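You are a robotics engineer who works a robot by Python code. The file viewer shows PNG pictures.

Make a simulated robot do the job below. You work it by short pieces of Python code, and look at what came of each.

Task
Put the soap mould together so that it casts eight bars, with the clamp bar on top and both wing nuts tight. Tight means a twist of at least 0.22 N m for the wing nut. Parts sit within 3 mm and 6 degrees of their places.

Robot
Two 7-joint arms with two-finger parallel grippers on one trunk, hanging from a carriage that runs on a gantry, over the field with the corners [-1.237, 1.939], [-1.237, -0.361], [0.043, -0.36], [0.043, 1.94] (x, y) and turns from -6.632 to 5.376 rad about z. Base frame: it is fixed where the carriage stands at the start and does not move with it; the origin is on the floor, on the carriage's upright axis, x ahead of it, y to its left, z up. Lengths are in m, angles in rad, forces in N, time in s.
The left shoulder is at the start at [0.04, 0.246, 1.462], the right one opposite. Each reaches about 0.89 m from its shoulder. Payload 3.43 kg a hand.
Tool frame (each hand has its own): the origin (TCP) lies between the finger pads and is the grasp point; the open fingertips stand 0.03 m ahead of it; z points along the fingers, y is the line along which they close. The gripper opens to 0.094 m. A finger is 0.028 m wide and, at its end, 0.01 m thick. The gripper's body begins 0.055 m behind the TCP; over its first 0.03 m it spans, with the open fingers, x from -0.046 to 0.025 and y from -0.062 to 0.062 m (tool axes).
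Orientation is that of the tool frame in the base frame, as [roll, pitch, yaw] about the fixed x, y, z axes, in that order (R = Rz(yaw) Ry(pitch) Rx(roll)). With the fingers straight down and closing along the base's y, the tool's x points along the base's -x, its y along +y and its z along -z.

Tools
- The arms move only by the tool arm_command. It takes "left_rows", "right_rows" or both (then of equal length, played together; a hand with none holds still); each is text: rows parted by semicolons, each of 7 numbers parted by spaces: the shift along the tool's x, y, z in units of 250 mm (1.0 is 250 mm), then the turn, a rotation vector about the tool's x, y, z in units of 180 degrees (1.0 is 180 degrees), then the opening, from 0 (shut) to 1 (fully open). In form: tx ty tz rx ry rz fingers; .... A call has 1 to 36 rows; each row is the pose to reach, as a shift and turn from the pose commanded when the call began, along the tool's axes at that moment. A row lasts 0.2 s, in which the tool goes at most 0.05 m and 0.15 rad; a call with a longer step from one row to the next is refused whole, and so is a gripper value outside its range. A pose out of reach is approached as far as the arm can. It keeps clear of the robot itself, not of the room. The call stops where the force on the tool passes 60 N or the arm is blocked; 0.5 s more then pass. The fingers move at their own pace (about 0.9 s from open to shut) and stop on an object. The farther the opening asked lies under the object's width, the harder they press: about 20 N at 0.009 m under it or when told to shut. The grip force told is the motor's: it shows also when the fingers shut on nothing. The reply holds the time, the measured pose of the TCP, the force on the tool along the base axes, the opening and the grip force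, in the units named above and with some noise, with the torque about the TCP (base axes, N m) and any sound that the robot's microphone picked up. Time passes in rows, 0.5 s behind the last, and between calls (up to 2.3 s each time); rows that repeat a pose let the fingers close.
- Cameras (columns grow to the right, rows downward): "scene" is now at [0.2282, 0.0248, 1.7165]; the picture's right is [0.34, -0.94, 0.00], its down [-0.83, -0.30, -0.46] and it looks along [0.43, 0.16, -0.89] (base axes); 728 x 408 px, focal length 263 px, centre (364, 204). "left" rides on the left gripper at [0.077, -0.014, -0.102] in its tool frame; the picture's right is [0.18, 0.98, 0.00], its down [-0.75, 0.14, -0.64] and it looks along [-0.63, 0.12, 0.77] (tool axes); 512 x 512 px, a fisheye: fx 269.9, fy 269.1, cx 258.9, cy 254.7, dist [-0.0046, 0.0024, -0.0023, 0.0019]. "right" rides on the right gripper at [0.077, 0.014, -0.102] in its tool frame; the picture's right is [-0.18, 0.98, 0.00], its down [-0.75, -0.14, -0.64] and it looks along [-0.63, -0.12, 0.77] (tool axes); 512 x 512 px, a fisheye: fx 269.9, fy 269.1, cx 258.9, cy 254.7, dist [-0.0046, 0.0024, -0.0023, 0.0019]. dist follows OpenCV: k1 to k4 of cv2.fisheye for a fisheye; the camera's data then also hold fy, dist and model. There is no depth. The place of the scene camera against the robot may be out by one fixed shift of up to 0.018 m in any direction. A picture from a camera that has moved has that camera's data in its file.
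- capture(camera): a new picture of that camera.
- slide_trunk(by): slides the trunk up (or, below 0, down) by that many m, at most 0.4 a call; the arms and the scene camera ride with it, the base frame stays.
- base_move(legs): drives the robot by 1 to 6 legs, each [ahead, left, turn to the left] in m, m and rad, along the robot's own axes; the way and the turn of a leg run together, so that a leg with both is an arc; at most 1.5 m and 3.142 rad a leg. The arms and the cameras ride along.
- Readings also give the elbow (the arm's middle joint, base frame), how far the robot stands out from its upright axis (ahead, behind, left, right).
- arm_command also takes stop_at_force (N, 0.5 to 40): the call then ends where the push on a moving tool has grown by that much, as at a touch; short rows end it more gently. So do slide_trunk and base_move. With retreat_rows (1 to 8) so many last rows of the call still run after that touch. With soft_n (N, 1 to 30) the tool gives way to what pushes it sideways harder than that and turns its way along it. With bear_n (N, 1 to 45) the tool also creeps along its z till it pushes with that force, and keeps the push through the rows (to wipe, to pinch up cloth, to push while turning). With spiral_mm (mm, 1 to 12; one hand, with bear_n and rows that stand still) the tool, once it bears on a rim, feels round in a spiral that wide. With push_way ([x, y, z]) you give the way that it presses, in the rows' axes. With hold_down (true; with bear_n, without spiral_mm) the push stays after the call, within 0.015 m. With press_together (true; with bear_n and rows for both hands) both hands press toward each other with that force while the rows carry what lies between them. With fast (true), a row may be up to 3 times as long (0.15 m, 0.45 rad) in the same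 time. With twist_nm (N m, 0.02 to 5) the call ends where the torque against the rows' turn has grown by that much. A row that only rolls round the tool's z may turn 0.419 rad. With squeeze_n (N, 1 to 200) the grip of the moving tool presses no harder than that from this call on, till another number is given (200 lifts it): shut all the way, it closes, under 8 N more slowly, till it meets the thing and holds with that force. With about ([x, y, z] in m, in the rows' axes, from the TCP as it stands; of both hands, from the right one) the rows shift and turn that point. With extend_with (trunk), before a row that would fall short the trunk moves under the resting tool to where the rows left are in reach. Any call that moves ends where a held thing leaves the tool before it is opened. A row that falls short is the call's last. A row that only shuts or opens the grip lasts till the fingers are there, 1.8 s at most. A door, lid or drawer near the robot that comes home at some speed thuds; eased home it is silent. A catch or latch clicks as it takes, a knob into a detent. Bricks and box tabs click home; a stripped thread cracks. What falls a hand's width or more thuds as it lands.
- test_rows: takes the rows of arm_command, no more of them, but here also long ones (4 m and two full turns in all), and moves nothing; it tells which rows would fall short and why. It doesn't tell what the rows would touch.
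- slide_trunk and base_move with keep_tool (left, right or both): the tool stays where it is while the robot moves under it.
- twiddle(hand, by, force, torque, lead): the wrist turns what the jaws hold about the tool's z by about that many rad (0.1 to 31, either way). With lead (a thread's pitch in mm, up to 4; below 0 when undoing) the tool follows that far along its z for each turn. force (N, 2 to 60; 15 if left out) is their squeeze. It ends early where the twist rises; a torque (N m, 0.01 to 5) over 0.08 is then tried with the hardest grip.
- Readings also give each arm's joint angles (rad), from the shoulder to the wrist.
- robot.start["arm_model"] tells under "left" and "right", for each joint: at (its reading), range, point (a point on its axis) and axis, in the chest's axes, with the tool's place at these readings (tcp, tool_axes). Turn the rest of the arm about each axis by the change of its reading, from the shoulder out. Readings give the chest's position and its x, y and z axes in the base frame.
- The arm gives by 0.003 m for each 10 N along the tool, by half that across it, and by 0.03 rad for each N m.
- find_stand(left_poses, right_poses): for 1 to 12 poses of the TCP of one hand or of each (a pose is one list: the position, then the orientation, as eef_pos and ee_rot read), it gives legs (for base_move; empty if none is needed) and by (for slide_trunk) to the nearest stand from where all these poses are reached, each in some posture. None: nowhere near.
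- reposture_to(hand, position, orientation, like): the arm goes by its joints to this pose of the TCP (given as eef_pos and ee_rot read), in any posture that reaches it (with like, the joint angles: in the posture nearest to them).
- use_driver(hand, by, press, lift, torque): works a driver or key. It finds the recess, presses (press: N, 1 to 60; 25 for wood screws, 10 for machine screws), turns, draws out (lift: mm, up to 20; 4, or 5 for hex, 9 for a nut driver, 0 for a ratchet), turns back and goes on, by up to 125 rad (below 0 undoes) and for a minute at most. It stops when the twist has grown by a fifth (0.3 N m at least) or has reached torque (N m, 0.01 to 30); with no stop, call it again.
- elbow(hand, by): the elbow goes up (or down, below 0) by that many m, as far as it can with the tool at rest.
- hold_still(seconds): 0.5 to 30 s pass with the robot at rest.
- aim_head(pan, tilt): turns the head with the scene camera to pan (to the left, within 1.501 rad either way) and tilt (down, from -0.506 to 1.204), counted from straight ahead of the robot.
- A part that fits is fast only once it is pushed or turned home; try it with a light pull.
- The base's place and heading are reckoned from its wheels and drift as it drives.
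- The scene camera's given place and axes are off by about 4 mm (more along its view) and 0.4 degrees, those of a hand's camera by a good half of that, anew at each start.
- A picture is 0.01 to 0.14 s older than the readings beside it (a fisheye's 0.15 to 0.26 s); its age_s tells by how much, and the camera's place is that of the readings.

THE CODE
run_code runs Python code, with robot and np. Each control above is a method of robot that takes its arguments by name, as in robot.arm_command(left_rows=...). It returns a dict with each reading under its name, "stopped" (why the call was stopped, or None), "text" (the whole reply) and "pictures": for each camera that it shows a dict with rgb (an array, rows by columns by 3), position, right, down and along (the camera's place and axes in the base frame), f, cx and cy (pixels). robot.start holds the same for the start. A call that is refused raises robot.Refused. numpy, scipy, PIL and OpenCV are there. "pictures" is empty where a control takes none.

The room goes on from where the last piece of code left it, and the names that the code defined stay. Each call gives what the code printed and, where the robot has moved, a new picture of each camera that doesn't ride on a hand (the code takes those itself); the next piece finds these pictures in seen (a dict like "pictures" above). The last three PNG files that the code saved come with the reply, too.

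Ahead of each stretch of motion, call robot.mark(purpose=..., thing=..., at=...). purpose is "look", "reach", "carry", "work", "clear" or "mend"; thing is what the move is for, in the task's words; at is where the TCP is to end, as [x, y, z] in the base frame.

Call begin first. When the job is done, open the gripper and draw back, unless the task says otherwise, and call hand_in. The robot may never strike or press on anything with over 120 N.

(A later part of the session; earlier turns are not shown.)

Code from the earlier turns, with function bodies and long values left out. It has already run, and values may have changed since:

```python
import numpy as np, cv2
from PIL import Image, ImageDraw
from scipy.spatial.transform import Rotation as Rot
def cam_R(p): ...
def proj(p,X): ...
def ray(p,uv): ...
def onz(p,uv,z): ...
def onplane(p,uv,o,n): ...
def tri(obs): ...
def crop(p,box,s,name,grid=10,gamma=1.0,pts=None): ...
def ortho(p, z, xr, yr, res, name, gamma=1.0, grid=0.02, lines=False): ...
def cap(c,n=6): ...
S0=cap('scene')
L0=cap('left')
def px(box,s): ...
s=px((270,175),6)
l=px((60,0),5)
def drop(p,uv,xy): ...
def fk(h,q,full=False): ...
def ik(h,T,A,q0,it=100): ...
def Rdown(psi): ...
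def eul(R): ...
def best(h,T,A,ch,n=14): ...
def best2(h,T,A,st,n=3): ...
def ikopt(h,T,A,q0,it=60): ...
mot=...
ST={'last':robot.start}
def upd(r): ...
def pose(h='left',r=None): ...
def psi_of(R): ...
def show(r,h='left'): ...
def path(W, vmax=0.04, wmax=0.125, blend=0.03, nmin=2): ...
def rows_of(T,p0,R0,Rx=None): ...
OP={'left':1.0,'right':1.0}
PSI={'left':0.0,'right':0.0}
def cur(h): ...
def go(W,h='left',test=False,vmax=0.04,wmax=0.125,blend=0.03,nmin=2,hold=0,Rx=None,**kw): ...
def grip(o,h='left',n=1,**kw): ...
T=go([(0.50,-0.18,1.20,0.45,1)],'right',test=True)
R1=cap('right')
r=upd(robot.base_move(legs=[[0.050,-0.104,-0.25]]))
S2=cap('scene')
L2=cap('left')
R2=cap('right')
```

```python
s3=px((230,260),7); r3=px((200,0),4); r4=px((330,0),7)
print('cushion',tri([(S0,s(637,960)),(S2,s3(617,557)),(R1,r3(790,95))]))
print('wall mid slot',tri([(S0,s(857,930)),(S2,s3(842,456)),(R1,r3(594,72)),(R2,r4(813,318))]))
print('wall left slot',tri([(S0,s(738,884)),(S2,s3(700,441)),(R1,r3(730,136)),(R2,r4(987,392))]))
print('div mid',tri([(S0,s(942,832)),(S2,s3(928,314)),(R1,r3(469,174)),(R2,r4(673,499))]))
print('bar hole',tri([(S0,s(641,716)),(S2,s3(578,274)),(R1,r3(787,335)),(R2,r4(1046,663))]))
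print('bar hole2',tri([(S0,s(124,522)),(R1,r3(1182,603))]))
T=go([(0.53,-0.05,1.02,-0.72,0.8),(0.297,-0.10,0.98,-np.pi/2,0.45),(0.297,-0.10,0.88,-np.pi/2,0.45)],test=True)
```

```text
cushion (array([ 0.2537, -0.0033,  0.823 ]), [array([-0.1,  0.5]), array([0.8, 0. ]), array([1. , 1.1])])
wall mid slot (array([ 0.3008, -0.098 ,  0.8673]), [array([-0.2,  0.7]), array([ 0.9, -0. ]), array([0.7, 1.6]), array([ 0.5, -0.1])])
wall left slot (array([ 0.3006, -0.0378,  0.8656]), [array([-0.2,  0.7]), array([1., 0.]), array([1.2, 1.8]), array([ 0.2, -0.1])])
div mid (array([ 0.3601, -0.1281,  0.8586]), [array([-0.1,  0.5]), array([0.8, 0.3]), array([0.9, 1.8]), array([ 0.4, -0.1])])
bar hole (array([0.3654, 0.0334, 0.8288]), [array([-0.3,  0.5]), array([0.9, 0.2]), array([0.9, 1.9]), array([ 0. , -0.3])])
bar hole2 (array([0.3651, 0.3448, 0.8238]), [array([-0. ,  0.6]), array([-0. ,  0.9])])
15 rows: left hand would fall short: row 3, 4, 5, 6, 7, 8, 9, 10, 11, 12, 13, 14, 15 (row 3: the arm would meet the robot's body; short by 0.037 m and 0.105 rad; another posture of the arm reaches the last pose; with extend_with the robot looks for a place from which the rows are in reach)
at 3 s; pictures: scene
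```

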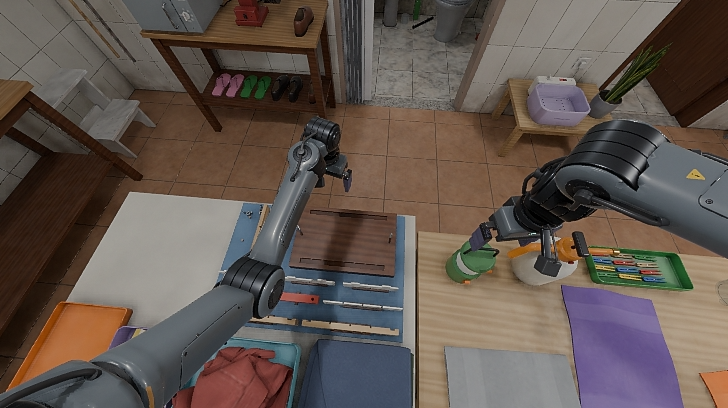

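```python
def tst(W,**k):
    print(W); return go(W,test=True,**k)
tst([(0.53,-0.05,1.02,-0.25,0.8)])
tst([(0.688,-0.005,1.039,-1.57,0.8)])
tst([(0.60,-0.03,0.97,-0.72,0.8),(0.297,-0.10,0.95,-np.pi/2,0.45),(0.297,-0.10,0.88,-np.pi/2,0.45)])
tst([(0.55,0.02,1.0,-0.72,0.8)])
tst([(0.55,0.1,1.0,-0.72,0.8)])
tst([(0.55,-0.1,1.0,-0.72,0.8)])
tst([(0.55,-0.1,1.0,0.3,0.8)])
```

```text
[(0.53, -0.05, 1.02, -0.25, 0.8)]
6 rows: every row is in reach
[(0.688, -0.005, 1.039, -1.57, 0.8)]
13 rows: every row is in reach
[(0.6, -0.03, 0.97, -0.72, 0.8), (0.297, -0.1, 0.95, -1.5707963267948966, 0.45), (0.297, -0.1, 0.88, -1.5707963267948966, 0.45)]
15 rows: every row is in reach
[(0.55, 0.02, 1.0, -0.72, 0.8)]
6 rows: left hand would fall short: row 3, 4, 5, 6 (row 3: the arm would meet the robot's body; short by 0.032 m and 0.105 rad; another posture of the arm reaches the last pose; with extend_with the robot looks for a place from which the rows are in reach)
[(0.55, 0.1, 1.0, -0.72, 0.8)]
6 rows: left hand would fall short: row 3, 4, 5, 6 (row 3: the arm would meet the robot's body; short by 0.039 m and 0.105 rad; another posture of the arm reaches the last pose; with extend_with the robot looks for a place from which the rows are in reach)
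[(0.55, -0.1, 1.0, -0.72, 0.8)]
6 rows: left hand would fall short: row 4, 5, 6 (row 4: the arm would meet the robot's body; short by 0.004 m and 0.017 rad; another posture of the arm reaches the last pose; with extend_with the robot looks for a place from which the rows are in reach)
[(0.55, -0.1, 1.0, 0.3, 0.8)]
6 rows: every row is in reach
at 3 s; pictures: scene
```

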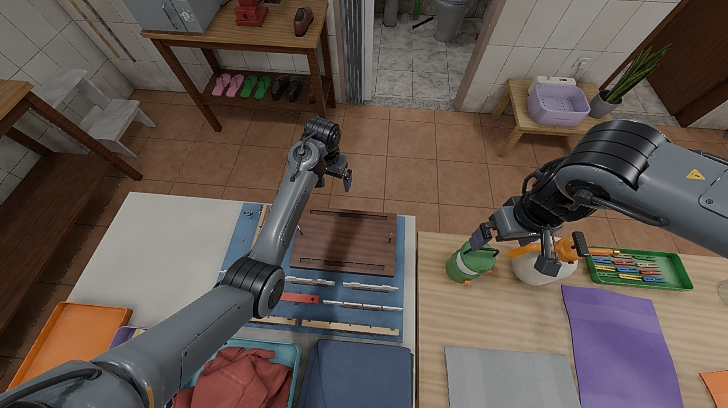

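```python
def tq(W,h='left',per=4):
    p,R,a=cur(h); W=np.array([list(p)+[a,1]]+[list(w)+[1] for w in W]); T=[]
    for i in range(1,len(W)):
        n=max(1,int(np.ceil(abs(W[i,3]-W[i-1,3])/0.4)))
        T+=[W[i-1]+(W[i]-W[i-1])*k/n for k in range(1,n+1)]
    return robot.test_rows(**{h+'_rows':rows_of(np.array(T),p,R)})['text'],np.array(T)
def tochest(p,R):
    r=ST['last']; C=np.array(r['chest axes']).T; return C.T@(np.array(p)-r['chest position']),C.T@R
for xy in [(0.57,-0.05),(0.45,-0.05),(0.30,-0.1)]:
  for z in (0.95,0.97,0.99,1.01):
    t,T=tq([(0.66,-0.02,0.95,-0.25),(*xy,0.94,-0.25),(*xy,z,-0.25),(*xy,z,-3.2),(*xy,z,2.0)])
    q,e=ik('left',*tochest((*xy,z),Rdown(-0.25)),ST['last']['left_joint angles'])
    print(xy,z,np.round(q,2),t[:150])
```

```text
(0.57, -0.05) 0.95 [ 0.21 -0.03 -0.09  1.45 -0.12 -1.66  0.21] every row is in reach
(0.57, -0.05) 0.97 [ 0.22 -0.04 -0.08  1.5  -0.12 -1.72  0.21] every row is in reach
(0.57, -0.05) 0.99 [ 0.22 -0.04 -0.08  1.55 -0.12 -1.77  0.21] left hand would fall short: row 5, 6, 7, 8, 9, 10, 11, 12, 13, 14, 15, 16, 17 (row 5: the arm would meet the robot's body; short by 0.0 m and 0.367 ra
(0.57, -0.05) 1.01 [ 0.23 -0.05 -0.07  1.59 -0.13 -1.83  0.21] left hand would fall short: row 4, 5, 6, 7, 8, 9, 10, 11, 12, 13, 14, 15, 16, 17, 18 (row 4: the arm would meet the robot's body; short by 0.0 m and 0
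(0.45, -0.05) 0.95 [-0.11  0.   -0.2   1.82 -0.13 -1.71  0.33] every row is in reach
(0.45, -0.05) 0.97 [-0.11 -0.01 -0.19  1.87 -0.14 -1.76  0.33] left hand would fall short: row 5, 6, 7, 8, 9, 10, 11, 12, 13, 14, 15, 16, 17 (row 5: the arm would meet the robot's body; short by 0.0 m and 0.279 ra
(0.45, -0.05) 0.99 [-0.1  -0.02 -0.19  1.91 -0.14 -1.82  0.32] left hand would fall short: row 4, 5, 6, 7, 8, 9, 10, 11, 12, 13, 14, 15, 16, 17, 18 (row 4: the arm would meet the robot's body; short by 0.0 m and 0
(0.45, -0.05) 1.01 [-0.09 -0.03 -0.18  1.96 -0.15 -1.88  0.32] left hand would fall short: row 4, 5, 6, 7, 8, 9, 10, 11, 12, 13, 14, 15, 16, 17, 18 (row 4: the arm would meet the robot's body; short by 0.0 m and 0
(0.3, -0.1) 0.95 [-0.3   0.19 -0.6   2.03 -0.14 -1.68  0.76] every row is in reach
(0.3, -0.1) 0.97 [-0.31  0.18 -0.58  2.08 -0.16 -1.73  0.77] every row is in reach
(0.3, -0.1) 0.99 [-0.31  0.16 -0.57  2.13 -0.18 -1.79  0.77] left hand would fall short: row 5, 6, 7, 8, 9, 10, 11, 12, 13, 14, 15, 16, 17 (row 5: the arm would meet the robot's body; short by 0.0 m and 0.122 ra
(0.3, -0.1) 1.01 [-0.32  0.14 -0.56  2.18 -0.2  -1.85  0.76] left hand would fall short: row 5, 6, 7, 8, 9, 10, 11, 12, 13, 14, 15, 16, 17 (row 5: the arm would meet the robot's body; short by 0.0 m and 0.279 ra
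at 3 s; pictures: scene
```

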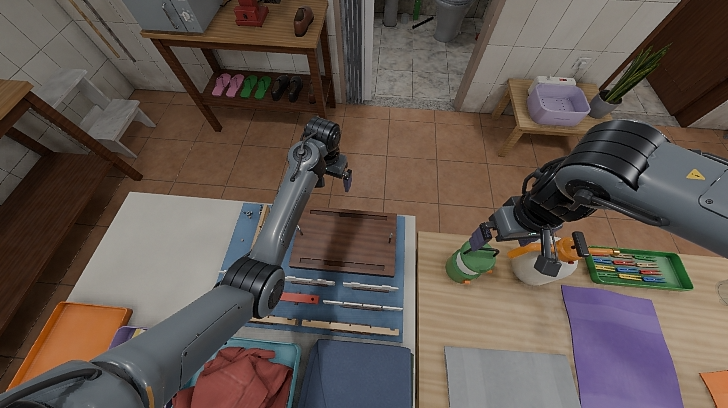

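```python
def swivel(q,dz):
    T,A=fk('left',q); z0=fk('left',q,True)[2][3][2]; q=np.array(q,float)
    for k in range(400):
        t,a,pts,axs=fk('left',q,True)
        if pts[3][2]>=z0+dz: break
        J=np.vstack([np.cross(axs,t-pts).T,0.2*axs.T]); n=np.linalg.svd(J)[2][-1]
        if fk('left',q+0.01*n,True)[2][3][1]<pts[3][1] and k<5: n=-n
        elif k>=5 and n@npv<0: n=-n
        npv=n; q,e=ik('left',T,A,q+0.02*n,10)
    return q
plan=[(0.53,-0.05,1.02,-0.72),(0.297,-0.1,0.98,-1.57),(0.297,-0.1,0.875,-1.57),(0.297,-0.1,1.0,-1.57),(0.48,-0.07,1.01,0),(0.66,-0.05,1.0,1.57),(0.66,-0.05,0.895,1.57),(0.66,-0.05,0.97,1.57),(0.297,0.2,0.98,1.57),(0.297,0.2,0.875,1.57),(0.297,0.2,1.0,1.57),(0.48,-0.05,1.0,1.57),(0.58,0.19,0.98,0),(0.58,0.19,0.87,0),(0.58,0.07,1.0,0),(0.58,0.25,0.87,0),(0.58,0.25,1.0,0),(0.57,-0.17,1.0,-3.14),(0.57,-0.17,0.9,-3.14),(0.36,-0.13,0.98,-1.57),(0.42,0.25,0.98,-1.57),(0.63,0.32,0.845,0),(0.574,-0.2,0.95,0)]
def bend(q):
    t,a,pts,axs=fk('left',q,True); f=pts[4]-pts[3]; return np.degrees(np.arccos(f@a[:,2]/np.linalg.norm(f)))
for dz in (0.0,0.05,0.09):
    q=swivel(ST['last']['left_joint angles'],dz); print(dz,np.round(q,2)); prev=np.array([0.688,-0.005,1.039,-0.25])
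    for w in plan:
        w=np.array(w)
        for f in np.linspace(0,1,9)[1:]:
            x=prev+(w-prev)*f; q,e=ik('left',*tochest(x[:3],Rdown(x[3])),q,20)
        prev=w; print('  ',w,round(e,3),np.round(q,2),round(bend(q)))
```

```text
0.0 [ 0.56  0.01  0.07  1.2  -0.14 -1.76  0.08]
   [ 0.53 -0.05  1.02 -0.72] 0.0 [ 0.13 -0.11 -0.02  1.74 -0.34 -1.89 -0.11] 101
   [ 0.297 -0.1    0.98  -1.57 ] 0.0 [-0.38  0.   -0.38  2.09 -0.67 -1.79 -0.3 ] 93
   [ 0.297 -0.1    0.875 -1.57 ] 0.0 [-0.22  0.22 -0.58  1.78 -0.62 -1.46 -0.09] 79
   [ 0.297 -0.1    1.    -1.57 ] 0.0 [-0.39 -0.05 -0.36  2.14 -0.69 -1.85 -0.33] 96
   [ 0.48 -0.07  1.01  0.  ] 0.0 [ 0.01 -0.05 -0.18  1.85 -0.17 -1.87  0.6 ] 101
   [ 0.66 -0.05  1.    1.57] 0.0 [ 0.51 -0.03 -0.15  1.17  0.41 -1.69  1.56] 90
   [ 0.66  -0.05   0.895  1.57 ] 0.0 [ 0.56 -0.09 -0.01  0.79  0.33 -1.34  1.56] 71
   [ 0.66 -0.05  0.97  1.57] 0.0 [ 0.51 -0.05 -0.11  1.08  0.4  -1.6   1.54] 85
   [0.297 0.2   0.98  1.57 ] 0.0 [-0.62 -0.2   0.35  2.29  0.57 -1.66  0.86] 88
   [0.297 0.2   0.875 1.57 ] 0.032 [-0.42 -0.37  0.6   1.98  0.43 -1.37  0.69] 73
   [0.297 0.2   1.    1.57 ] 0.0 [-0.63 -0.19  0.36  2.35  0.5  -1.71  0.93] 91
   [ 0.48 -0.05  1.    1.57] 0.0 [ 0.02  0.09 -0.34  1.85  0.33 -1.85  1.84] 99
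   [0.58 0.19 0.98 0.  ] 0.0 [ 0.19  0.03  0.52  1.57 -0.36 -1.76  0.09] 94
   [0.58 0.19 0.87 0.  ] 0.0 [ 0.17  0.12  0.41  1.25 -0.31 -1.44  0.13] 77
   [0.58 0.07 1.   0.  ] 0.0 [ 0.18 -0.02  0.23  1.64 -0.27 -1.82  0.28] 97
   [0.58 0.25 0.87 0.  ] 0.0 [ 0.19  0.17  0.53  1.18 -0.34 -1.42  0.04] 76
   [0.58 0.25 1.   0.  ] 0.0 [ 0.23  0.06  0.67  1.57 -0.41 -1.81 -0.01] 96
   [ 0.57 -0.17  1.   -3.14] 0.0 [ 0.55 -0.2   0.02  1.05 -1.37 -1.76 -1.44] 86
   [ 0.57 -0.17  0.9  -3.14] 0.0 [ 0.6  -0.   -0.48  0.82 -0.94 -1.24 -1.57] 73
   [ 0.36 -0.13  0.98 -1.57] 0.0 [-0.2  -0.11 -0.3   1.92 -0.72 -1.82 -0.33] 95
   [ 0.42  0.25  0.98 -1.57] 0.0 [-0.01 -0.27  0.96  1.99 -0.64 -1.81 -1.66] 95
   [0.63  0.32  0.845 0.   ] 0.0 [ 0.48  0.3   0.59  0.65  0.11 -1.21 -0.51] 63
   [ 0.574 -0.2    0.95   0.   ] 0.0 [ 0.47 -0.24 -0.39  1.02  0.63 -1.53  0.07] 82
0.05 [ 0.78 -0.02 -0.22  0.83  1.4  -1.71 -1.23]
   [ 0.53 -0.05  1.02 -0.72] 0.002 [ 0.3   0.23 -0.61  1.66  1.05 -1.98 -0.93] 95
   [ 0.297 -0.1    0.98  -1.57 ] 0.0 [ 0.    0.39 -1.09  2.08  0.87 -1.81 -1.05] 93
   [ 0.297 -0.1    0.875 -1.57 ] 0.0 [-0.26  0.13 -0.77  1.76  0.83 -1.45 -1.38] 79
   [ 0.297 -0.1    1.    -1.57 ] 0.0 [ 0.07  0.43 -1.15  2.13  0.89 -1.87 -1.01] 95
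   [ 0.48 -0.07  1.01  0.  ] 0.003 [ 0.25  0.27 -0.76  1.76  1.12 -1.98 -0.1 ] 94
   [ 0.66 -0.05  1.    1.57] 0.0 [ 0.7  -0.14 -0.12  0.85  1.33 -1.54  0.68] 83
   [ 0.66  -0.05   0.895  1.57 ] 0.0 [ 0.71 -0.21  0.24  0.59  0.82 -1.13  1.  ] 67
   [ 0.66 -0.05  0.97  1.57] 0.0 [ 0.68 -0.19  0.02  0.82  1.17 -1.4   0.76] 80
   [0.297 0.2   0.98  1.57 ] 0.0 [-0.63  0.25 -0.01  2.24  1.44 -1.77  0.54] 85
   [0.297 0.2   0.875 1.57 ] 0.059 [-0.31 -0.37  0.63  1.95  0.83 -1.34  0.25] 75
   [0.297 0.2   1.    1.57 ] 0.0 [-0.67  0.07  0.15  2.33  0.99 -1.75  0.76] 89
   [ 0.48 -0.05  1.    1.57] 0.0 [ 0.09  0.18 -0.5   1.82  0.71 -1.88  1.63] 97
   [0.58 0.19 0.98 0.  ] 0.0 [ 0.16  0.07  0.4   1.59  0.03 -1.76 -0.18] 94
   [0.58 0.19 0.87 0.  ] 0.0 [ 0.17  0.07  0.4   1.26  0.02 -1.45 -0.18] 77
   [0.58 0.07 1.   0.  ] 0.0 [ 0.17  0.05  0.09  1.64  0.12 -1.81  0.03] 98
   [0.58 0.25 0.87 0.  ] 0.0 [ 0.2   0.12  0.53  1.2  -0.01 -1.44 -0.28] 76
   [0.58 0.25 1.   0.  ] 0.0 [ 0.19  0.11  0.53  1.58 -0.01 -1.8  -0.28] 97
   [ 0.57 -0.17  1.   -3.14] 0.0 [ 0.47 -0.2  -0.04  1.19 -1.03 -1.76 -1.75] 89
   [ 0.57 -0.17  0.9  -3.14] 0.0 [ 0.54 -0.03 -0.39  0.89 -0.8  -1.33 -1.75] 74
   [ 0.36 -0.13  0.98 -1.57] 0.0 [-0.18 -0.   -0.44  1.94 -0.35 -1.8  -0.53] 96
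   [ 0.42  0.25  0.98 -1.57] 0.0 [-0.11 -0.22  0.81  2.01 -0.33 -1.79 -1.82] 96
   [0.63  0.32  0.845 0.   ] 0.0 [ 0.52  0.27  0.64  0.62  0.3  -1.18 -0.71] 62
   [ 0.574 -0.2    0.95   0.   ] 0.0 [ 0.52 -0.31 -0.33  0.91  0.94 -1.46 -0.24] 80
0.09 [ 0.79 -0.03 -0.19  0.8   1.44 -1.69 -1.28]
   [ 0.53 -0.05  1.02 -0.72] 0.002 [ 0.3   0.23 -0.61  1.66  1.05 -1.98 -0.93] 95
   [ 0.297 -0.1    0.98  -1.57 ] 0.0 [ 0.    0.39 -1.09  2.08  0.87 -1.81 -1.05] 93
   [ 0.297 -0.1    0.875 -1.57 ] 0.0 [-0.26  0.13 -0.77  1.76  0.83 -1.45 -1.38] 79
   [ 0.297 -0.1    1.    -1.57 ] 0.0 [ 0.07  0.43 -1.15  2.13  0.89 -1.87 -1.01] 95
   [ 0.48 -0.07  1.01  0.  ] 0.003 [ 0.25  0.27 -0.76  1.76  1.12 -1.98 -0.1 ] 94
   [ 0.66 -0.05  1.    1.57] 0.0 [ 0.7  -0.14 -0.12  0.85  1.33 -1.54  0.68] 83
   [ 0.66  -0.05   0.895  1.57 ] 0.0 [ 0.71 -0.21  0.24  0.59  0.82 -1.13  1.  ] 67
   [ 0.66 -0.05  0.97  1.57] 0.0 [ 0.68 -0.19  0.02  0.82  1.17 -1.4   0.76] 80
   [0.297 0.2   0.98  1.57 ] 0.0 [-0.63  0.25 -0.01  2.24  1.44 -1.77  0.54] 85
   [0.297 0.2   0.875 1.57 ] 0.059 [-0.31 -0.37  0.63  1.95  0.83 -1.34  0.25] 75
   [0.297 0.2   1.    1.57 ] 0.0 [-0.67  0.07  0.15  2.33  0.99 -1.75  0.76] 89
   [ 0.48 -0.05  1.    1.57] 0.0 [ 0.09  0.18 -0.5   1.82  0.71 -1.88  1.63] 97
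   [0.58 0.19 0.98 0.  ] 0.0 [ 0.16  0.07  0.4   1.59  0.03 -1.76 -0.18] 94
   [0.58 0.19 0.87 0.  ] 0.0 [ 0.17  0.07  0.4   1.26  0.02 -1.45 -0.18] 77
   [0.58 0.07 1.   0.  ] 0.0 [ 0.17  0.05  0.09  1.64  0.12 -1.81  0.03] 98
   [0.58 0.25 0.87 0.  ] 0.0 [ 0.2   0.12  0.53  1.2  -0.01 -1.44 -0.28] 76
   [0.58 0.25 1.   0.  ] 0.0 [ 0.19  0.11  0.53  1.58 -0.01 -1.8  -0.28] 97
   [ 0.57 -0.17  1.   -3.14] 0.0 [ 0.47 -0.2  -0.04  1.19 -1.03 -1.76 -1.75] 89
   [ 0.57 -0.17  0.9  -3.14] 0.0 [ 0.54 -0.03 -0.39  0.89 -0.8  -1.33 -1.75] 74
   [ 0.36 -0.13  0.98 -1.57] 0.0 [-0.18 -0.   -0.44  1.94 -0.35 -1.8  -0.53] 96
   [ 0.42  0.25  0.98 -1.57] 0.0 [-0.11 -0.22  0.81  2.01 -0.33 -1.79 -1.82] 96
   [0.63  0.32  0.845 0.   ] 0.0 [ 0.52  0.27  0.64  0.62  0.3  -1.18 -0.71] 62
   [ 0.574 -0.2    0.95   0.   ] 0.0 [ 0.52 -0.31 -0.33  0.91  0.94 -1.46 -0.24] 80
at 3 s; pictures: none, as the robot has not moved
```

```python
H=np.pi/2
T=go([(0.52,-0.05,1.0,0.55,0.75),(0.2945,-0.098,0.965,H,0.45),(0.2945,-0.098,0.876,H,0.45)],test=True)
IM={'L0':L0,'L2':L2}; PO={'L0':pose('left',robot.start),'L2':pose('left')}
def snap(name,n=4):
    IM[name]=cap('left',n); PO[name]=pose('left'); return IM[name]
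robot.mark(purpose='reach',thing='long wall',at=[0.2945,-0.098,0.876])
go([(0.52,-0.05,1.0,0.55,0.75)])
L3=snap('L3')
go([(0.2945,-0.098,0.965,H,0.45)])
L4=snap('L4')
crop(L3,(0,0,512,280),3,'a.png',gamma=0.75,grid=20)
crop(L4,(0,0,512,280),3,'b.png',gamma=0.75,grid=20)
```

```text
19 rows: every row is in reach
t 5.7 stop None | p [ 0.5208 -0.0506  0.9997] psi 31.60 tilt [-0.22  0.04] F [-0.7, -0.4, 0.2] T [0.02, 0.03, -0.03] w 0.0746 gf 0.0 q [0.108, 0.038, -0.26, 1.731, 0.253, -1.838, 0.813]
    ["left joints allow a turn about the tool's z of: [0.698, -2.793]"]
t 8.7 stop None | p [ 0.2931 -0.0969  0.9623] psi 89.87 tilt [ 0.15 -0.06] F [-0.5, -0.6, 0.2] T [-0.04, -0.01, -0.03] w 0.0417 gf 0.1 q [-0.113, 0.361, -0.967, 2.061, 0.686, -1.731, 2.149]
    ["left joints allow a turn about the tool's z of: [5.585, -1.047]"]
at 9 s; pictures: scene, a.png, b.png
```

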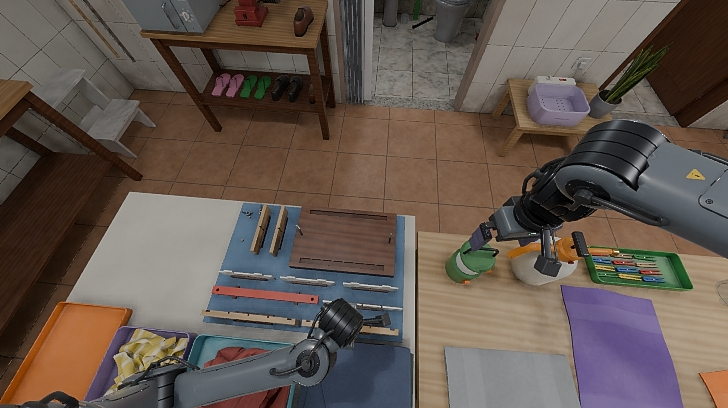

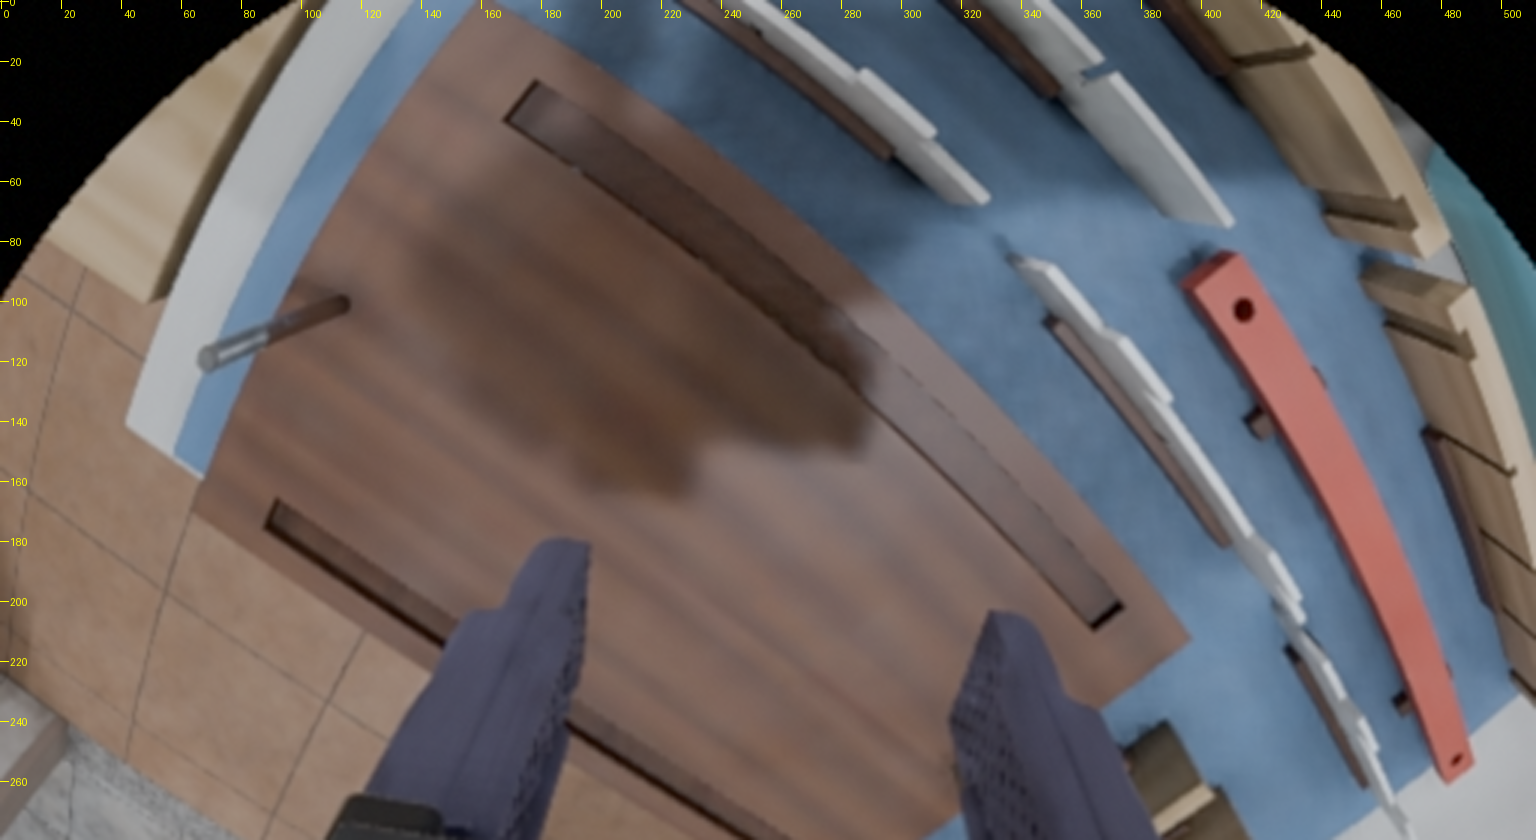

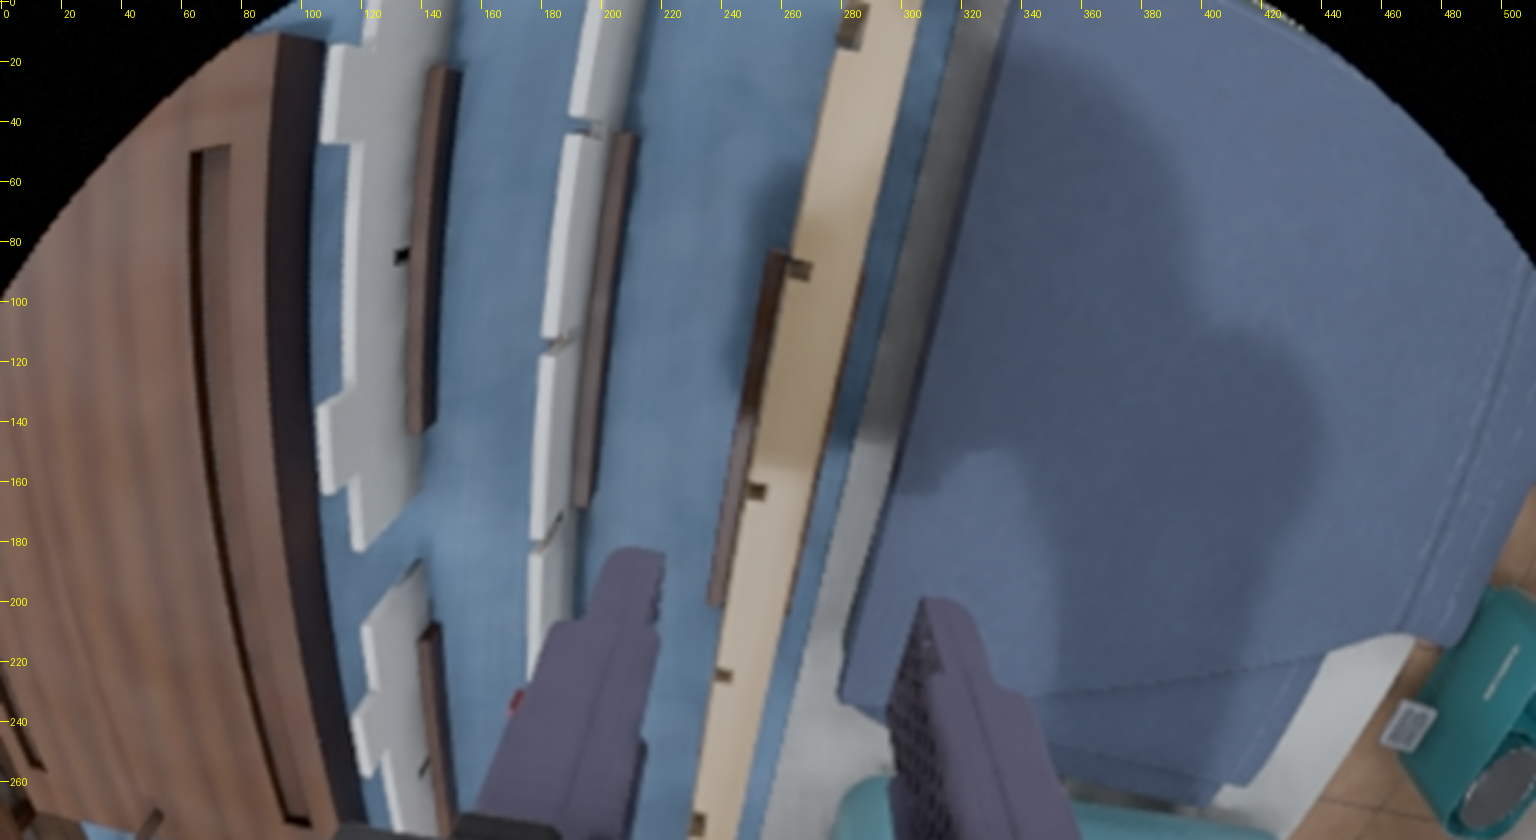

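```python
for k in IM:
    p,R=PO[k]; c=IM[k]
    print(k,R.T@(c['position']-p),Rot.from_matrix(R.T@cam_R(c)).as_rotvec())
ba=r'''
from scipy.optimize import least_squares
from scipy.ndimage import map_coordinates, gaussian_filter1d
PAR={}; SIG={}
def par(n,v,s): PAR[n]=float(v); SIG[n]=(float(v),s)
for i in range(3): par('ct%d'%i,0,0.003); par('cr%d'%i,0,0.005)
for i,s_ in enumerate((0.003,0.003,0.004)): par('sh%d'%i,0,s_)
def ccam(k,Q=None):
    Q=Q or PAR; c=dict(IM[k]); R=cam_R(c); u,_,vt=np.linalg.svd(R); R=u@vt
    pos=c['position']+R@np.array([Q['ct%d'%i] for i in range(3)])
    R=R@Rot.from_rotvec([Q['cr%d'%i] for i in range(3)]).as_matrix()
    if k+'_t0' in Q:
        pos=pos+np.array([Q[k+'_t%d'%i] for i in range(3)]); R=Rot.from_rotvec([Q[k+'_r%d'%i] for i in range(3)]).as_matrix()@R
    if k=='L0':
        Z=Rot.from_euler('z',Q['sh2']).as_matrix(); o=np.array([0.57,0.1,0]); pos=Z@(pos-o)+o+[Q['sh0'],Q['sh1'],0]; R=Z@R
    c['position']=pos; c['right'],c['down'],c['along']=R.T
    return c
def addim(k):
    for i in range(3): par(k+'_t%d'%i,0,0.0003); par(k+'_r%d'%i,0,0.001)
def frame(Q,n):
    c,s=np.cos(Q[n+'.a']),np.sin(Q[n+'.a'])
    return lambda x,y,z=0:np.array([Q[n+'.x']+c*x-s*y,Q[n+'.y']+s*x+c*y,Q[n+'.z']+z])
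def body(n,x,y,z,a=0):
    par(n+'.x',x,0.01);par(n+'.y',y,0.01);par(n+'.z',z,0.01);par(n+'.a',a,0.03)
body('base',0.5735,-0.049,0.839)
for n,v in dict(ax=0.112,ay=0.1755,gi=0.0815,go=0.0985,gy=0.1415,sy=0.153,sh=0.081,bh=0.027).items(): par(n,v,0.005)
def seg(Q,s):
    # s=(body, a, b): a, b are expressions of local coordinates
    f=frame(Q,s[0]); return f(*eval(s[1],{},Q)),f(*eval(s[2],{},Q))
EDG=[]; PTS=[]
def find_edge(k,s,t0,t1,sign=0,n=14,w=2.5,thr=2.0,ref=None):
    c=ccam(k); A,B=seg(PAR,s); img=IM[k]['rgb'].astype(float); out=[]
    o=np.arange(-w-1.5,w+1.51,0.1)
    for t in np.linspace(t0,t1,n):
        X=A+(B-A)*t; u=proj(c,X); d=proj(c,X+(B-A)*1e-3)-u; d/=np.linalg.norm(d); nr=np.array([-d[1],d[0]])
        if ref is not None and (proj(c,X+np.array(ref)*1e-3)-u)@nr<0: nr=-nr
        if not(3<u[0]<508 and 3<u[1]<508) or np.hypot(u[0]-256,u[1]-256)>292: continue
        G=u+o[:,None,None]*nr+np.linspace(-2,2,5)[None,:,None]*d
        pr=np.stack([map_coordinates(img[...,j],[G[...,1],G[...,0]],order=3,mode='nearest').mean(1) for j in range(3)],1) if False else np.stack([cv2.remap(img[...,j].astype(np.float32),G[...,0].astype(np.float32),G[...,1].astype(np.float32),cv2.INTER_CUBIC,borderMode=cv2.BORDER_REPLICATE).mean(1) for j in range(3)],1)
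        g=gaussian_filter1d(pr,5,axis=0,order=1)*10
        m=np.linalg.norm(g,axis=1)/np.sqrt(3) if sign==0 else sign*g.mean(1)
        m[np.abs(o)>w]=-1e9; i=np.argmax(m)
        if m[i]<thr or abs(o[i])>w-0.15: continue
        out.append((t,u+o[i]*nr,nr))
    return out
def solve(free,edges,pts=(),rounds=2,w=2.5,verbose=True):
    for rd in range(rounds):
        F=[(k,s,find_edge(k,s,t0,t1,sg,w=(w if rd==0 else 1.8),ref=ref)) for k,s,t0,t1,sg,ref in edges]
        F=[(k,s,np.array([f[0] for f in o]),np.array([f[1] for f in o]),np.array([f[2] for f in o])) for k,s,o in F if len(o)>2]
        ks=set([f[0] for f in F]+[p[0] for p in pts])
        def res(v,split=False):
            Q=dict(PAR); Q.update(zip(free,v)); C={k:ccam(k,Q) for k in ks}; R=[]
            for k,s,t,u,nr in F:
                A,B=seg(Q,s); R.append(((proj(C[k],A+(B-A)*t[:,None])-u)*nr).sum(1))
            Rp=[proj(C[k],frame(Q,b)(*eval(e,{},Q)))-np.array(uv) for k,b,e,uv in pts]
            if split: return R,Rp
            return np.concatenate([np.sign(r)*np.sqrt(np.log1p((r/0.5)**2))*0.5/0.3*np.sqrt(3/len(r)) for r in R]+[r/0.4 for r in Rp]+[[(Q[n]-SIG[n][0])/SIG[n][1] for n in free]])
        so=least_squares(res,[PAR[n] for n in free],x_scale=[SIG[n][1] for n in free],max_nfev=12)
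        PAR.update(zip(free,map(float,so.x)))
    R,Rp=res(so.x,True); sd=np.sqrt(np.diag(np.linalg.inv(so.jac.T@so.jac)))
    if verbose:
        for f,r in zip(F,R): print(f[0],f[1],len(r),'med %.2f sd %.2f'%(np.median(r),r.std()))
        for p,r in zip(pts,Rp): print(p[:3],np.round(r,2))
    print('; '.join('%s %.2f±%.2f'%(n,PAR[n]*1e3,s*1e3) for n,s in zip(free,sd) if '_' not in n))
def overlay(k,segs,box,s,name,gamma=0.75):
    c=ccam(k); im=crop(IM[k],box,s,None,gamma=gamma,grid=20); d=ImageDraw.Draw(im)
    for sg in segs:
        A,B=seg(PAR,sg); n=max(3,int(np.linalg.norm(B-A)/0.004))
        for uv in proj(c,A+(B-A)*np.linspace(0,1,n)[:,None]):
            X=(uv[0]-box[0]+.5)*s;Y=(uv[1]-box[1]+.5)*s; d.rectangle([X-.6,Y-.6,X+.6,Y+.6],fill=(0,255,0))
    if name: im.save(name)
    return im
BE=dict(near=('base','-ax,-ay','-ax,ay'),far=('base','ax,-ay','ax,ay'),left=('base','-ax,ay','ax,ay'),right=('base','-ax,-ay','ax,-ay'),
 no=('base','-go,-gy','-go,gy'),ni=('base','-gi,-gy','-gi,gy'),fi=('base','gi,-gy','gi,gy'),fo=('base','go,-gy','go,gy'),
 nl=('base','-go,gy','-gi,gy'),nr=('base','-go,-gy','-gi,-gy'),fl=('base','gi,gy','go,gy'),fr=('base','gi,-gy','go,-gy'),
 sl=('base','0,sy,0','0,sy,sh'),sr=('base','0,-sy,0','0,-sy,sh'))
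'''
exec(ba)
for k in IM: addim(k)
ims=[overlay(k,BE.values(),(0,0,512,280),3,k+'.png') for k in ['L2','L3','L4']]
```

```text
L0 [ 0.078  -0.0143 -0.1014] [-0.5825 -0.4811  1.327 ]
L2 [ 0.0763 -0.0133 -0.1011] [-0.5797 -0.4826  1.325 ]
L3 [ 0.0775 -0.0136 -0.1023] [-0.5788 -0.4823  1.3267]
L4 [ 0.0754 -0.0146 -0.1035] [-0.5778 -0.4815  1.3244]
at 9 s; pictures: L2.png, L3.png, L4.png
```

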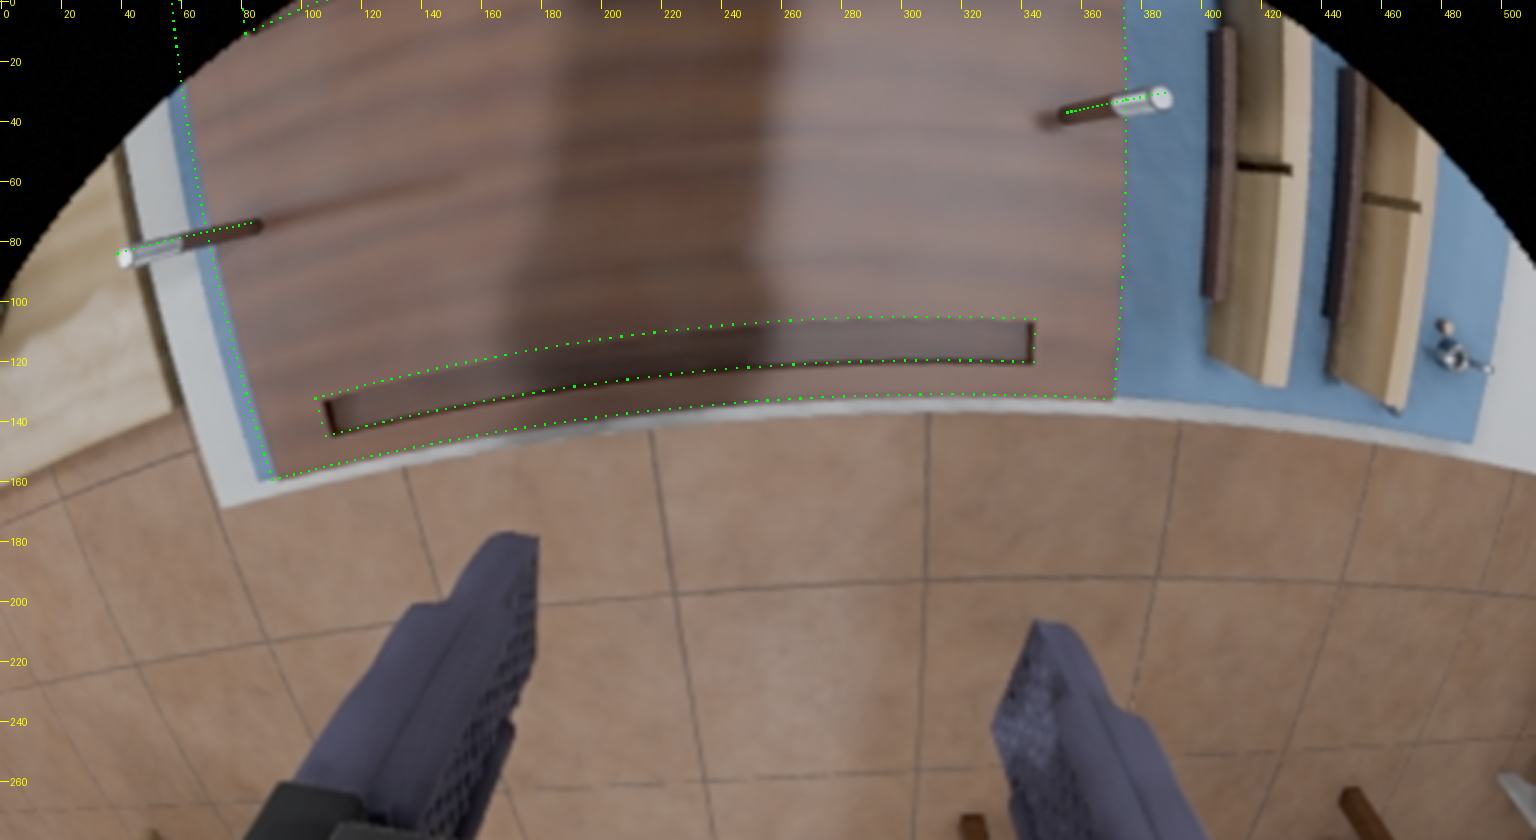

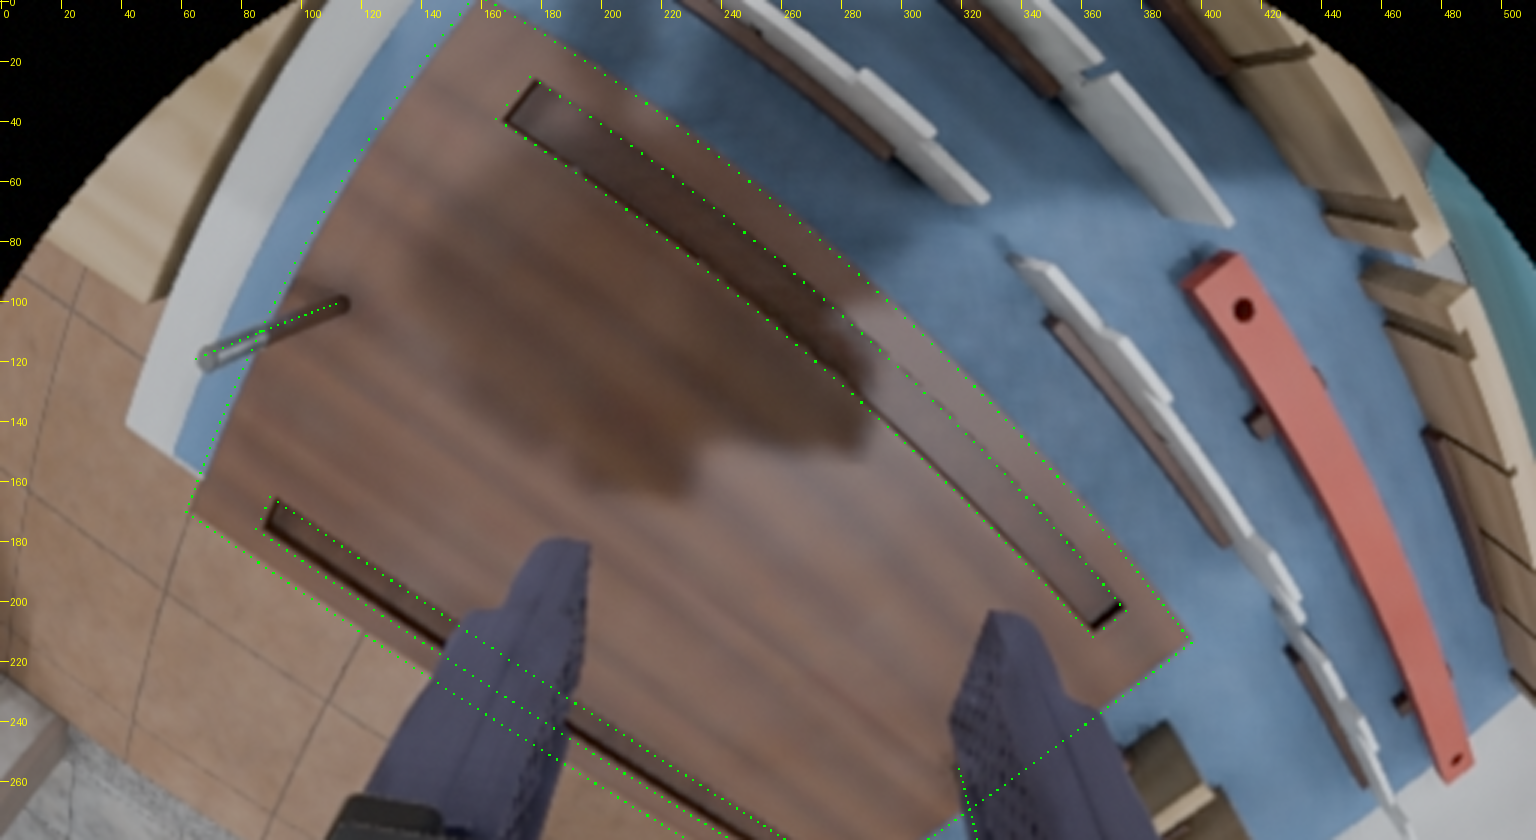

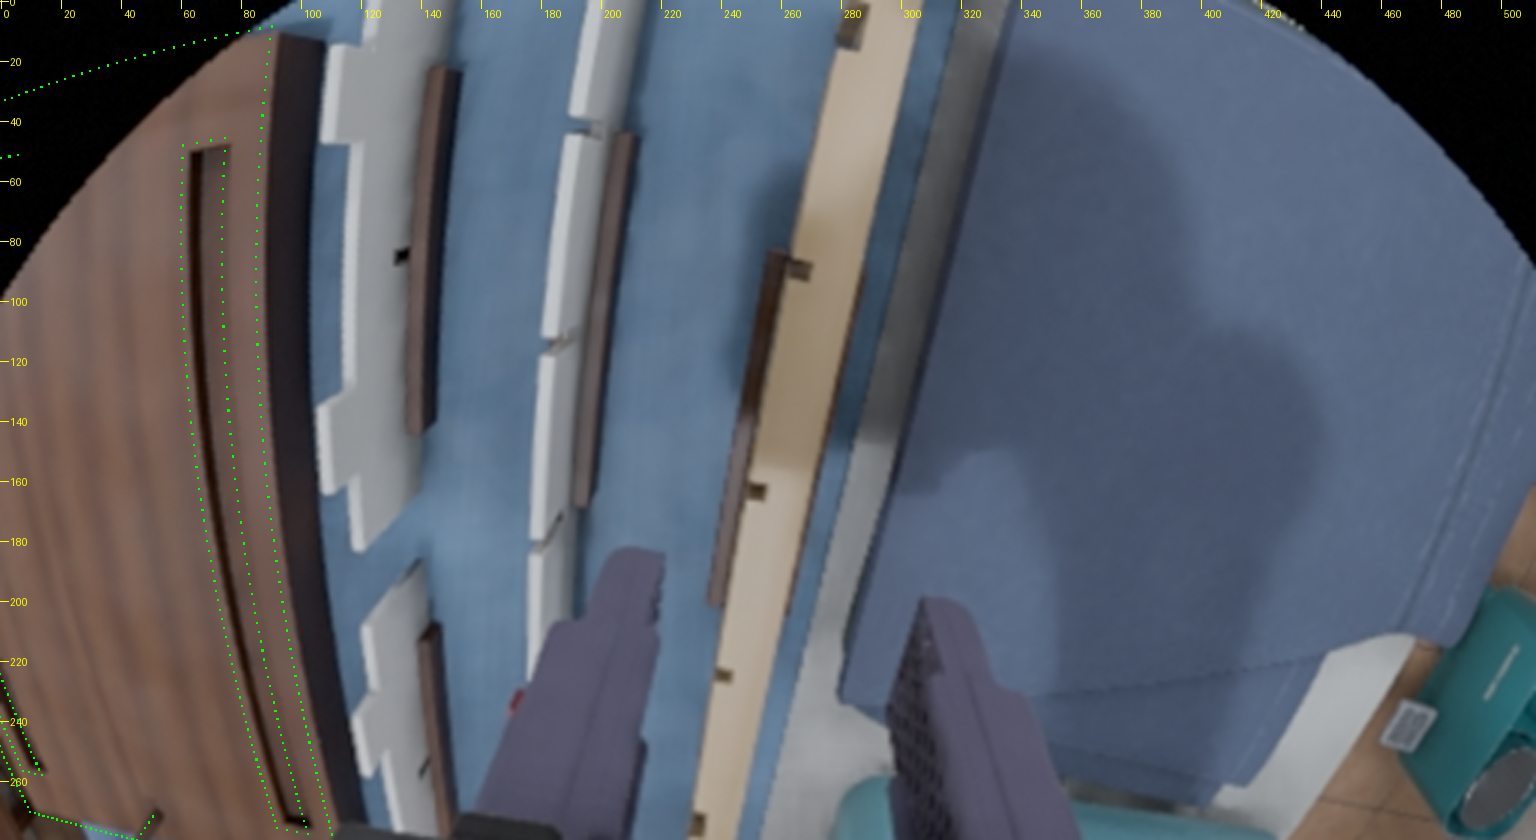

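```python
Xp,Xm,Yp,Ym=(1,0,0),(-1,0,0),(0,1,0),(0,-1,0)
E=[]
def ed(k,s,t0=0.05,t1=0.95,sign=0,ref=None,L=None): (E if L is None else L).append((k,BE.get(s,s) if isinstance(s,str) else s,t0,t1,sign,ref))
# L0
ed('L0','left',.05,.95,-1,Yp); ed('L0','near',.8,.98); ed('L0','fo',.7,.98,1,Xp); ed('L0','no',.75,.98,1,Xm)
# L2
ed('L2','far',.05,.95,1,Xp); ed('L2','left',.6,.97); ed('L2','right',.6,.97); ed('L2','fo',.05,.95,1,Xp); ed('L2','fl',.25,.75,1,Yp); ed('L2','fr',.25,.75,1,Ym)
# L3
ed('L3','near',.05,.97); ed('L3','right',.05,.85); ed('L3','left',.03,.2); ed('L3','ni',.6,.97,1,Xp); ed('L3','fo',.03,.25,1,Xp); ed('L3','nl',.25,.75,1,Yp); ed('L3','nr',.25,.75,1,Ym); ed('L3','fr',.25,.75,1,Ym)
# L4
ed('L4','near',.03,.85,-1,Xm); ed('L4','ni',.03,.97,1,Xp); ed('L4','nl',.25,.75,1,Yp)
p3=px((0,0),3)
PT=[('L0','base','0,sy,sh',l(146,560)),('L0','base','0,sy,0',l(332,487)),
('L2','base','0,sy,sh',p3(1161,98)),('L2','base','0,-sy,sh',p3(125,257)),('L3','base','0,-sy,sh',p3(207,360)),('L3','base','0,-sy,0',p3(342,303))]
body('wB',0.2945,-0.098,0.866); par('wt',0.008,0.002); par('wl',0.14,0.003); par('sp',0.0605,0.002); par('sd',0.005,0.002); par('wh',0.054,0.004)
ed('L4',('wB','wt,-wl','wt,wl'),.1,.9,-1,Xp); ed('L4',('wB','-wt,-wl','-wt,wl'),.1,.9,-1,Xm)
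PT+=[('L4','wB','wt-sd/2,-sp',p3(800,270)),('L4','wB','wt-sd/2,0',p3(757,491)),('L4','wB','wt-sd/2,sp',p3(724,675)),('L3','wB','wt,wl',p3(1424,258)),('L3','wB','wt-sd/2,sp',p3(1305,51))]
def allfree(): return [n for n in PAR]
solve(allfree(),E,PT,rounds=3,w=4)
WE=[('wB','wt,-wl','wt,wl'),('wB','-wt,-wl','-wt,wl'),('wB','-wt,wl','wt,wl'),('wB','wt,wl','wt,wl,-wh')]
ims=[overlay(k,list(BE.values())+WE,(0,0,512,280),3,k+'.png') for k in ['L3','L4']]
```

```text
L0 ('base', '-ax,ay', 'ax,ay') 14 med -0.00 sd 0.06
L0 ('base', '-ax,-ay', '-ax,ay') 12 med -0.10 sd 0.07
L0 ('base', 'go,-gy', 'go,gy') 14 med 0.20 sd 0.06
L0 ('base', '-go,-gy', '-go,gy') 11 med -0.00 sd 0.04
L2 ('base', 'ax,-ay', 'ax,ay') 14 med 0.01 sd 0.08
L2 ('base', '-ax,ay', 'ax,ay') 14 med 0.10 sd 0.13
L2 ('base', '-ax,-ay', 'ax,-ay') 14 med 0.00 sd 0.05
L2 ('base', 'go,-gy', 'go,gy') 14 med -0.10 sd 0.10
L2 ('base', 'gi,gy', 'go,gy') 14 med -0.00 sd 0.05
L2 ('base', 'gi,-gy', 'go,-gy') 14 med 0.00 sd 0.03
L3 ('base', '-ax,-ay', '-ax,ay') 14 med 0.20 sd 0.17
L3 ('base', '-ax,-ay', 'ax,-ay') 14 med 0.10 sd 0.09
L3 ('base', '-ax,ay', 'ax,ay') 14 med 0.11 sd 0.12
L3 ('base', '-gi,-gy', '-gi,gy') 14 med -0.10 sd 0.08
L3 ('base', 'go,-gy', 'go,gy') 14 med -0.10 sd 0.06
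L3 ('base', '-go,gy', '-gi,gy') 14 med 0.19 sd 0.03
L3 ('base', '-go,-gy', '-gi,-gy') 14 med 0.00 sd 0.00
L3 ('base', 'gi,-gy', 'go,-gy') 14 med -0.09 sd 0.05
L4 ('base', '-ax,-ay', '-ax,ay') 14 med 0.20 sd 0.12
L4 ('base', '-gi,-gy', '-gi,gy') 14 med 0.20 sd 0.11
L4 ('base', '-go,gy', '-gi,gy') 14 med -0.06 sd 0.10
L4 ('wB', 'wt,-wl', 'wt,wl') 13 med -0.09 sd 0.40
L4 ('wB', '-wt,-wl', '-wt,wl') 14 med -0.00 sd 0.11
('L0', 'base', '0,sy,sh') [-0.01 -0.23]
('L0', 'base', '0,sy,0') [-0.04  0.11]
('L2', 'base', '0,sy,sh') [0.02 0.05]
('L2', 'base', '0,-sy,sh') [0.24 0.03]
('L3', 'base', '0,-sy,sh') [-0.35 -0.18]
('L3', 'base', '0,-sy,0') [0.15 0.3 ]
('L4', 'wB', 'wt-sd/2,-sp') [ 0.01 -0.01]
('L4', 'wB', 'wt-sd/2,0') [-0.11 -0.05]
('L4', 'wB', 'wt-sd/2,sp') [-0.18  0.05]
('L3', 'wB', 'wt,wl') [-0.47  0.24]
('L3', 'wB', 'wt-sd/2,sp') [ 0.32 -0.26]
ct0 0.01±1.17; cr0 -3.84±1.70; ct1 -1.05±1.93; cr1 -5.86±2.64; ct2 -1.24±2.20; cr2 0.87±2.87; sh0 0.99±1.10; sh1 2.27±1.21; sh2 1.35±2.50; base.x 573.98±0.73; base.y -49.65±0.96; base.z 836.96±2.93; base.a -2.53±3.62; ax 112.78±0.49; ay 175.81±0.70; gi 81.47±0.44; go 99.09±0.43; gy 141.25±0.56; sy 152.76±0.63; sh 80.60±0.51; bh 27.00±5.00; wB.x 295.60±1.24; wB.y -98.94±1.20; wB.z 865.70±3.07; wB.a -2.56±3.84; wt 8.08±0.12; wl 139.41±1.06; sp 59.16±0.54; sd 4.88±0.45; wh 54.00±4.00
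at 9 s; pictures: L3.png, L4.png
```

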